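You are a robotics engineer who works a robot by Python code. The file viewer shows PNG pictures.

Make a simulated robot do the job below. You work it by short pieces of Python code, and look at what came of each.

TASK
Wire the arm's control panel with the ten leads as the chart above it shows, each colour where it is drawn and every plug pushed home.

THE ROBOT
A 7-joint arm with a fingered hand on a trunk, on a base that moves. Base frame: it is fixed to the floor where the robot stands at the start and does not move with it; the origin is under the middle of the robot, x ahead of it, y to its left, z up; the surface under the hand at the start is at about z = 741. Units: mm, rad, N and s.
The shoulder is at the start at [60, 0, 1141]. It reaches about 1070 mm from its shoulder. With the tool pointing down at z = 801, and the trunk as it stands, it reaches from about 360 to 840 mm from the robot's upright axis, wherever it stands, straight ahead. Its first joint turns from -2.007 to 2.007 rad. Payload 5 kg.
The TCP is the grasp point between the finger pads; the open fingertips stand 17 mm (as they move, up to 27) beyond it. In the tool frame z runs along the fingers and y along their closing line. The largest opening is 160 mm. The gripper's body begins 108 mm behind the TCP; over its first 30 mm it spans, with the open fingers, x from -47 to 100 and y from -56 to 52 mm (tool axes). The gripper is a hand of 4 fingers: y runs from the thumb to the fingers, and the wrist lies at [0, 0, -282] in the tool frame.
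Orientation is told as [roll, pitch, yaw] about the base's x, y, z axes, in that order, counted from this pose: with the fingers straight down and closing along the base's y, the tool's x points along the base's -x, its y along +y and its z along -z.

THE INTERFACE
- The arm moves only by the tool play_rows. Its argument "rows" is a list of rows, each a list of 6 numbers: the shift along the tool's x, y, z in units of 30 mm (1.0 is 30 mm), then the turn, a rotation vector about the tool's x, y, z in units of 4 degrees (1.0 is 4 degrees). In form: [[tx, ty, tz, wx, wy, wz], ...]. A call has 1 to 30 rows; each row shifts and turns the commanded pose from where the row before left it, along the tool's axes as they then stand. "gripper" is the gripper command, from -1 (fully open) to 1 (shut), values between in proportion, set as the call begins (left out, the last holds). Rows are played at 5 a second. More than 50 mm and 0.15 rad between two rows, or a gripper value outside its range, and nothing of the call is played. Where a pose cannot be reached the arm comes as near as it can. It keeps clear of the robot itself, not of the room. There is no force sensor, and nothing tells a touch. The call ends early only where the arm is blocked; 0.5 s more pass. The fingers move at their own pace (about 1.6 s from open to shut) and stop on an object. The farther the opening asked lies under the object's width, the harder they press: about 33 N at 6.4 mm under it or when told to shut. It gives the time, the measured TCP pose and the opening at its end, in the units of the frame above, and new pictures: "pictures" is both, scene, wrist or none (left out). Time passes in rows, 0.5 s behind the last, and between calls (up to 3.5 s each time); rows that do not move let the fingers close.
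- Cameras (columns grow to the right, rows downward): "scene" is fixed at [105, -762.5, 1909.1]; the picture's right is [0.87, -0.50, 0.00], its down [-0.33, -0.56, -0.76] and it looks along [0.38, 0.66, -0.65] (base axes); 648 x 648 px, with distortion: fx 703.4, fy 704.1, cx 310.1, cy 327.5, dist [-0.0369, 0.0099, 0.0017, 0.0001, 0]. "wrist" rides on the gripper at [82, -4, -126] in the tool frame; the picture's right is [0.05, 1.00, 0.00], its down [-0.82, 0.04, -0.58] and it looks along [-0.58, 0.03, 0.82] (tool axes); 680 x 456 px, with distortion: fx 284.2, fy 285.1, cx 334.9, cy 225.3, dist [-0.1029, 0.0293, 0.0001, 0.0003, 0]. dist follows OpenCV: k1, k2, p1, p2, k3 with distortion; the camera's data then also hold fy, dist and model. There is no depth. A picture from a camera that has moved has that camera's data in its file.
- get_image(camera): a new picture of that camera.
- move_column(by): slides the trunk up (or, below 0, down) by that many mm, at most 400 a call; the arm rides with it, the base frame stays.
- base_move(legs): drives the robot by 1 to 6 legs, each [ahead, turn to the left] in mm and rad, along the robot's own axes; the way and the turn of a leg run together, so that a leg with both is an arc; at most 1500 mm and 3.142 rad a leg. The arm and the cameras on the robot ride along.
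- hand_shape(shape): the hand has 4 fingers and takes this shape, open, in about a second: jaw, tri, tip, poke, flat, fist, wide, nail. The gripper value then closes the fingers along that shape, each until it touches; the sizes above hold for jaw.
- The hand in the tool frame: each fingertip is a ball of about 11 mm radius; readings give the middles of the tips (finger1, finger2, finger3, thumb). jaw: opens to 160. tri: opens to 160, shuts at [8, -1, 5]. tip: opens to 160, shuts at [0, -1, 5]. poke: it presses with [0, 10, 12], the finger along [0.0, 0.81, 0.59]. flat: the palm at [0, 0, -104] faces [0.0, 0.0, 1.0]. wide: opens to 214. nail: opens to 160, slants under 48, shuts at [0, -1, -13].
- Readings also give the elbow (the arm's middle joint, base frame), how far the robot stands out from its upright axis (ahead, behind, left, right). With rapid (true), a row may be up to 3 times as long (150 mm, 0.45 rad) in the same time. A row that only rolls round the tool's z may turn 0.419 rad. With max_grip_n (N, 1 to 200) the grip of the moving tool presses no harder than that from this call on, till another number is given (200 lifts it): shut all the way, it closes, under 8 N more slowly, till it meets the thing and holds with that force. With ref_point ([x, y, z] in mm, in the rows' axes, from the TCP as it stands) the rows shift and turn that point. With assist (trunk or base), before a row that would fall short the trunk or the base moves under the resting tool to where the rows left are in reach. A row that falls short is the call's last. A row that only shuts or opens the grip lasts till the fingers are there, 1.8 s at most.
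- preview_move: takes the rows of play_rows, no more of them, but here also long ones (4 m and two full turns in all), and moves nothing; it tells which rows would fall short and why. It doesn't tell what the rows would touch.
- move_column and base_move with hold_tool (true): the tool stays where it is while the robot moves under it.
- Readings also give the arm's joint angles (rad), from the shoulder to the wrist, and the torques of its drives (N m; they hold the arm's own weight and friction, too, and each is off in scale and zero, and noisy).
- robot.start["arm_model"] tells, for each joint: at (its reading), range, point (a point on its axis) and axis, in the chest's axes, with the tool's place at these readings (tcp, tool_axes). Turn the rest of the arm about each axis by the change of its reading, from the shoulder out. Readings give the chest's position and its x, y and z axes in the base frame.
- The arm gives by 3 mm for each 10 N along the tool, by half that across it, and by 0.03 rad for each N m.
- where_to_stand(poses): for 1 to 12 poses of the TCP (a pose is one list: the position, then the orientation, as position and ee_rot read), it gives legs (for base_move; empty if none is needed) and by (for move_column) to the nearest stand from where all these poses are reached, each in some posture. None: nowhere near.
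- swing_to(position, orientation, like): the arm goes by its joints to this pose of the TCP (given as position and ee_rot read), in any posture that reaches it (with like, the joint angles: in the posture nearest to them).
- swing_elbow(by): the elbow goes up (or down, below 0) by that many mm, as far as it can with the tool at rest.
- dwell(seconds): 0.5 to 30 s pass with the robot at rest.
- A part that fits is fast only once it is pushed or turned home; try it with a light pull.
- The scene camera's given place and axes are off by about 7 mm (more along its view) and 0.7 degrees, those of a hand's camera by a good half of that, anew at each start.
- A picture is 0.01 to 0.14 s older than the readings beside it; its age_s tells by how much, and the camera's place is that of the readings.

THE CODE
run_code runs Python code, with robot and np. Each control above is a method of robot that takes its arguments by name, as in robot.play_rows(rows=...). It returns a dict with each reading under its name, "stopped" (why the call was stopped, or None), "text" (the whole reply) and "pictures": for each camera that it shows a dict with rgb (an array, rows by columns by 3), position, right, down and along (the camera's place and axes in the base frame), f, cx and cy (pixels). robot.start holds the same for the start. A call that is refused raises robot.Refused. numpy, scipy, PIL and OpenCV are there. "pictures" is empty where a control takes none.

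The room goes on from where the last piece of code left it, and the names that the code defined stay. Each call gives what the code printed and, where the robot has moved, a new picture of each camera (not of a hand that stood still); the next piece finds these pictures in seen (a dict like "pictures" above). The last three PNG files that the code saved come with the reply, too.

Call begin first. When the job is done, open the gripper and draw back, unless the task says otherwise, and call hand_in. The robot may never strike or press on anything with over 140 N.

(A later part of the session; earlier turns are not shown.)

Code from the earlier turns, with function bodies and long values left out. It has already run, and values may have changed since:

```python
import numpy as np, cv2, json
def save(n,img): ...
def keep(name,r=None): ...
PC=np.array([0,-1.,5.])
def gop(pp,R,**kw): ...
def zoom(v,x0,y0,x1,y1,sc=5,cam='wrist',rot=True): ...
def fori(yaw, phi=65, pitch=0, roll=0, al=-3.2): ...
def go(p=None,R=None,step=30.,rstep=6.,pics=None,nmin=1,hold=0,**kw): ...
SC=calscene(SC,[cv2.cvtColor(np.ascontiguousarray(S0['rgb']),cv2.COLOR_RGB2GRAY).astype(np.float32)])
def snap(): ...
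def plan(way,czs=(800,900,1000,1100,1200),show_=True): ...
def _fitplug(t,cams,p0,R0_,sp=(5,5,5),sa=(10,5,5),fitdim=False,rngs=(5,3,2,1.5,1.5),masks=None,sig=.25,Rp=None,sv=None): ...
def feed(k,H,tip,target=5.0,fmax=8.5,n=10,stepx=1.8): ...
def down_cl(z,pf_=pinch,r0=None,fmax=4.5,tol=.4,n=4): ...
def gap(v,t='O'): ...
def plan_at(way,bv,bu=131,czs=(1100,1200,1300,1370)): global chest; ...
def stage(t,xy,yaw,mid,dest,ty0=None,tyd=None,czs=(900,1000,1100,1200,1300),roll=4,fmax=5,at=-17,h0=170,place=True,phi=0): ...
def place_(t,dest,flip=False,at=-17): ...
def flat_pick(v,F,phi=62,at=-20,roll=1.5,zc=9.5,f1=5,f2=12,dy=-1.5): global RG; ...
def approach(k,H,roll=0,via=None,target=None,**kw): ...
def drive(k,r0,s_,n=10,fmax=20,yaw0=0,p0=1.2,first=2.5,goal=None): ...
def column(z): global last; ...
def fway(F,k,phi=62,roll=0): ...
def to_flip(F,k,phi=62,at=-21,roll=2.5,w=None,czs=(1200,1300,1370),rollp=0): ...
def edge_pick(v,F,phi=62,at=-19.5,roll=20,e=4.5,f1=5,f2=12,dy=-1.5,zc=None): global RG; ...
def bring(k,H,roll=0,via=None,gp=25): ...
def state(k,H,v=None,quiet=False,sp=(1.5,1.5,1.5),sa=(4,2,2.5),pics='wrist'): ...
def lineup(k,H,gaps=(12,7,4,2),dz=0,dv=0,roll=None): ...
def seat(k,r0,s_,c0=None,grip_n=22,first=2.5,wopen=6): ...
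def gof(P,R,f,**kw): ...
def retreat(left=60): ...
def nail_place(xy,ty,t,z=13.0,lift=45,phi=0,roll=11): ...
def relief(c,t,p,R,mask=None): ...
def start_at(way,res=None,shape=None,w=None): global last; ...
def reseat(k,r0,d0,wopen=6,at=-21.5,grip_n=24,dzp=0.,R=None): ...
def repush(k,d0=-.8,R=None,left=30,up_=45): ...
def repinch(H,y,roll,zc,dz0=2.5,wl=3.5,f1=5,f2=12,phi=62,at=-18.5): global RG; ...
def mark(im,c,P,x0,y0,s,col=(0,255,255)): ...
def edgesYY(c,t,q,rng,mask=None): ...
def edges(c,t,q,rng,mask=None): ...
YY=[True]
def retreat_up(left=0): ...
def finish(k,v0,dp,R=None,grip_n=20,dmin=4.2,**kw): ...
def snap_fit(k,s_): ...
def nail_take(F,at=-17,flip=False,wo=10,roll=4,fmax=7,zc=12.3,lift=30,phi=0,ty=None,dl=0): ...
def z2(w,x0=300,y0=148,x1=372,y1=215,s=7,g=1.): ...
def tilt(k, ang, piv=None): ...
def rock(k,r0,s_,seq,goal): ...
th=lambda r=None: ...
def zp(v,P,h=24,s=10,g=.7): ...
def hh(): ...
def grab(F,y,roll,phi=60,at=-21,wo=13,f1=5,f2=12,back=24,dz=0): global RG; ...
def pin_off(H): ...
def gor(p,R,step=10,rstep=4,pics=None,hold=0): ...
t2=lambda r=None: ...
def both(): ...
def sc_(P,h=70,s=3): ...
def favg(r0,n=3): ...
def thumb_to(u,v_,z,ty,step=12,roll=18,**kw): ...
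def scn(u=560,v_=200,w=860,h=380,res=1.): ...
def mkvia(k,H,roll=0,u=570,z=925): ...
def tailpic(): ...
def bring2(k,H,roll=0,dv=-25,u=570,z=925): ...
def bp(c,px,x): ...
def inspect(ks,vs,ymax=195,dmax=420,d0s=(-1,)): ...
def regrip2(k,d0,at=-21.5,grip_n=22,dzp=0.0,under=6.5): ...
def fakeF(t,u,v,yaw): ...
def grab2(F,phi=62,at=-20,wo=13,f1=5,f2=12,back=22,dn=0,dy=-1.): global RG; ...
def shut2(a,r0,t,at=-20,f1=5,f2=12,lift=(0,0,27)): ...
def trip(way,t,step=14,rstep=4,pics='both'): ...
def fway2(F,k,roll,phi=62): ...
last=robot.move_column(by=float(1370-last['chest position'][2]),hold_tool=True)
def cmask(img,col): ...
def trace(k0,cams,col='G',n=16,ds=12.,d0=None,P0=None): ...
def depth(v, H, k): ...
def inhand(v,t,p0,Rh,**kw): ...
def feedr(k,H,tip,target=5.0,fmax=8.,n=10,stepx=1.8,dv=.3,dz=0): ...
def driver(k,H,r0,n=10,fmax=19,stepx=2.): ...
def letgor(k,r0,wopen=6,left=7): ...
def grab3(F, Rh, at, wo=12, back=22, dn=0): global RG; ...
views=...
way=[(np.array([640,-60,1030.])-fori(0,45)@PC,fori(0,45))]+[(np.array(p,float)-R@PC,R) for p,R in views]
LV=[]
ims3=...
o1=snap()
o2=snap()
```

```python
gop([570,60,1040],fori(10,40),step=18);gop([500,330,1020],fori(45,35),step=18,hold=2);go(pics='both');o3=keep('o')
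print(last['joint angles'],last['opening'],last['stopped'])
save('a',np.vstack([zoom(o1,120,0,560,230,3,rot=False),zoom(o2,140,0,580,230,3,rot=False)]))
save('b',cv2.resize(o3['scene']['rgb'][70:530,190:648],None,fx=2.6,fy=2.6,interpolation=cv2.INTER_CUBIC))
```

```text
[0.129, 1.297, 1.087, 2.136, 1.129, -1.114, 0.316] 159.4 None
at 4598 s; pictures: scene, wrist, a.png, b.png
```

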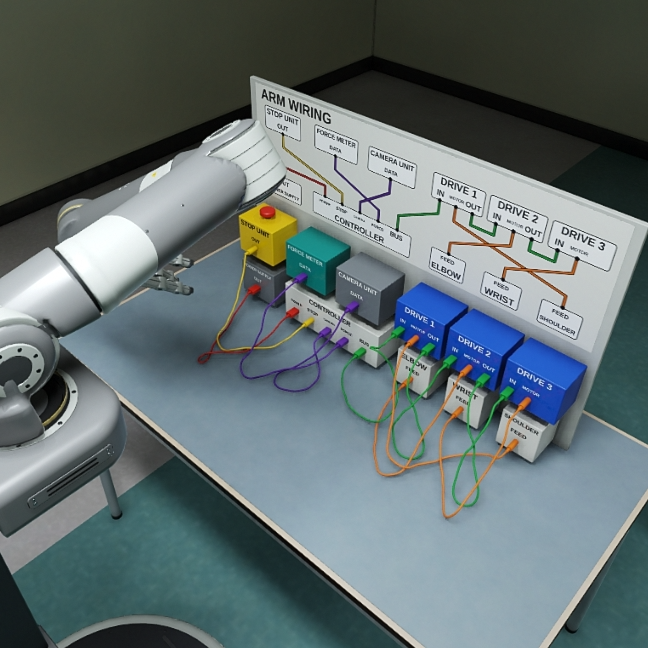

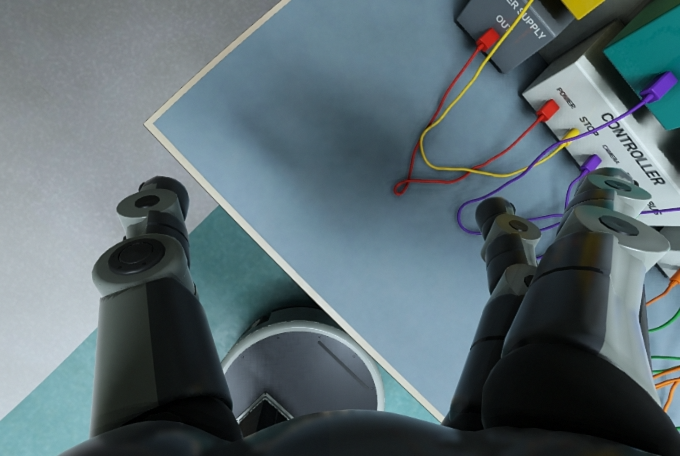

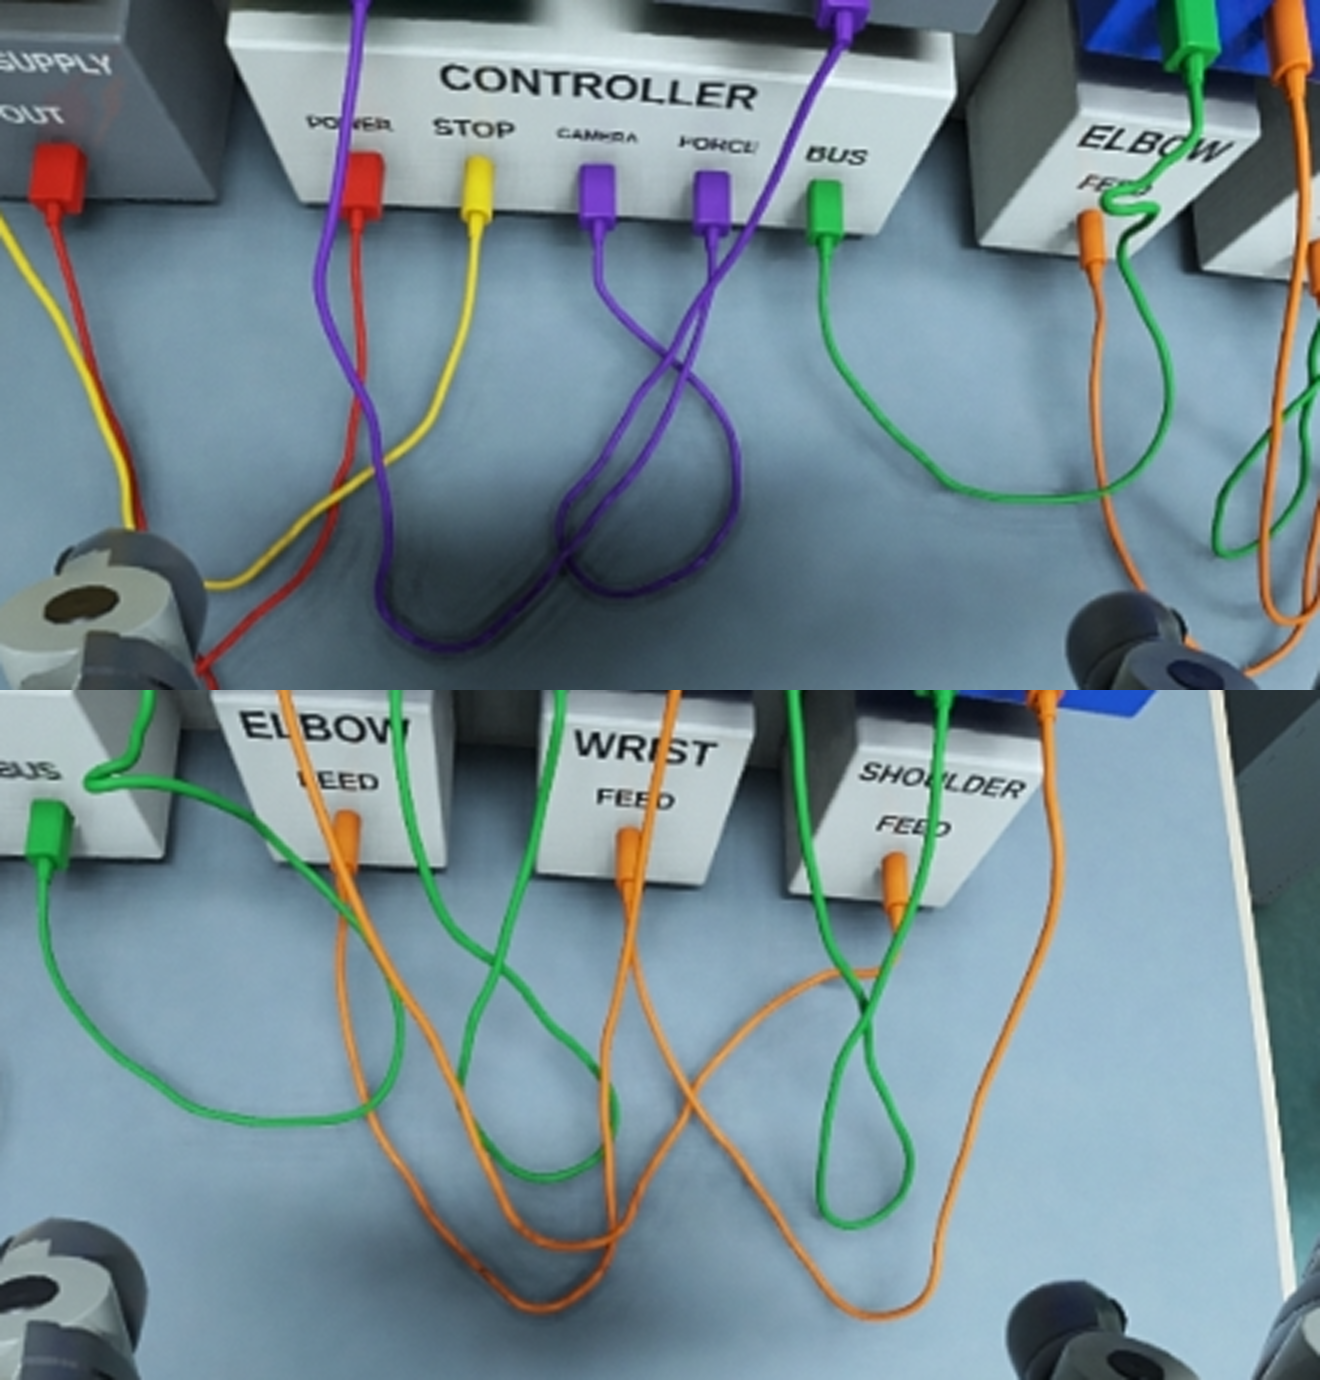

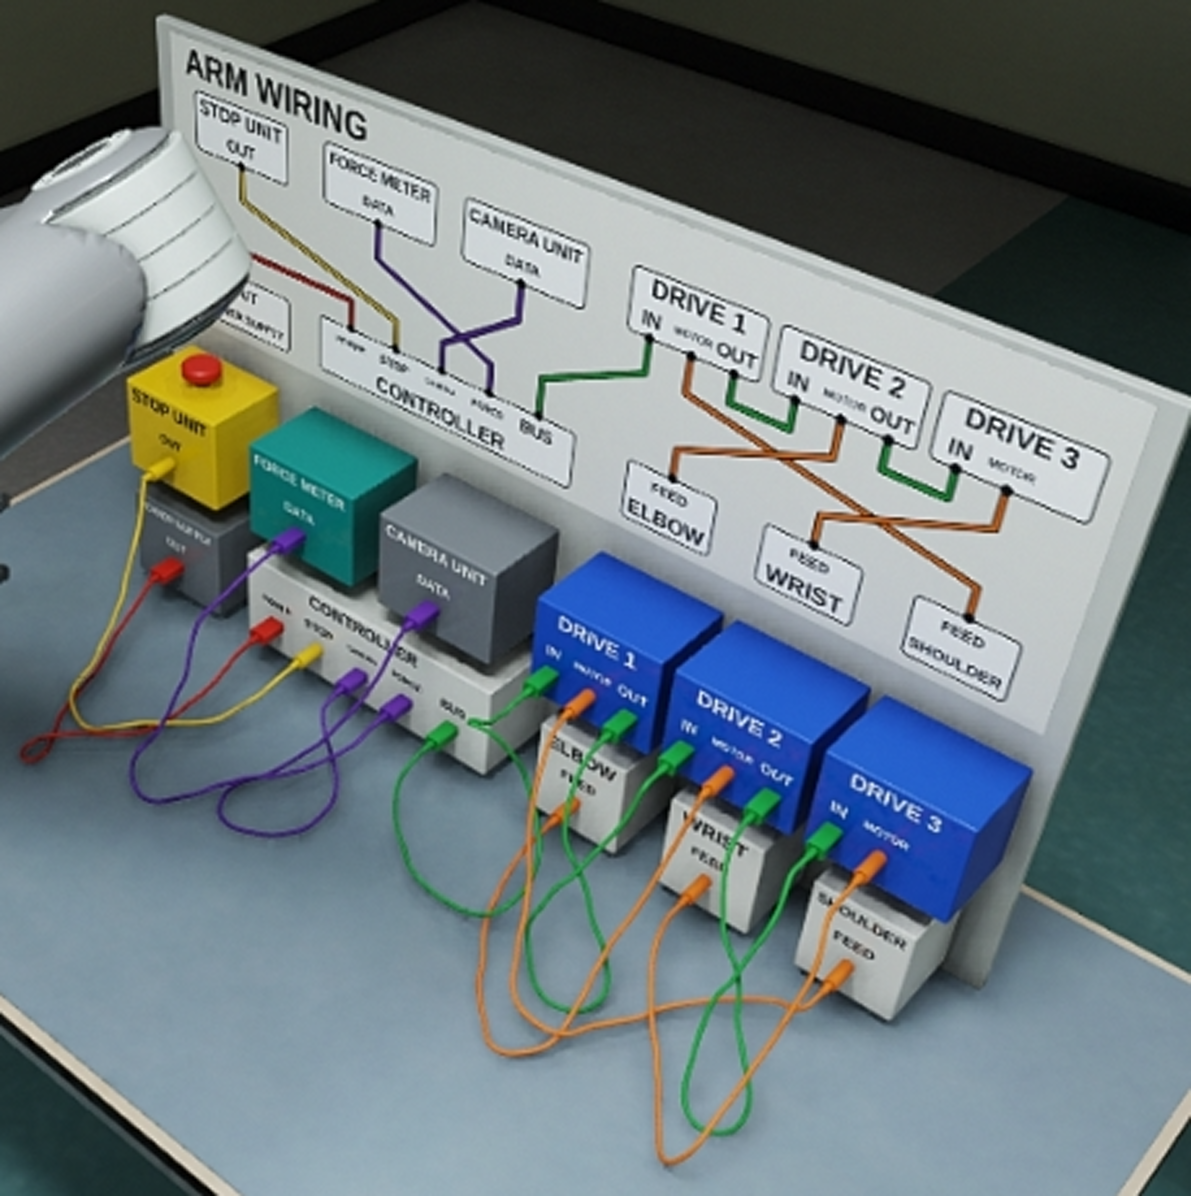

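Request:
hand_in()

```text
Handed in.
```

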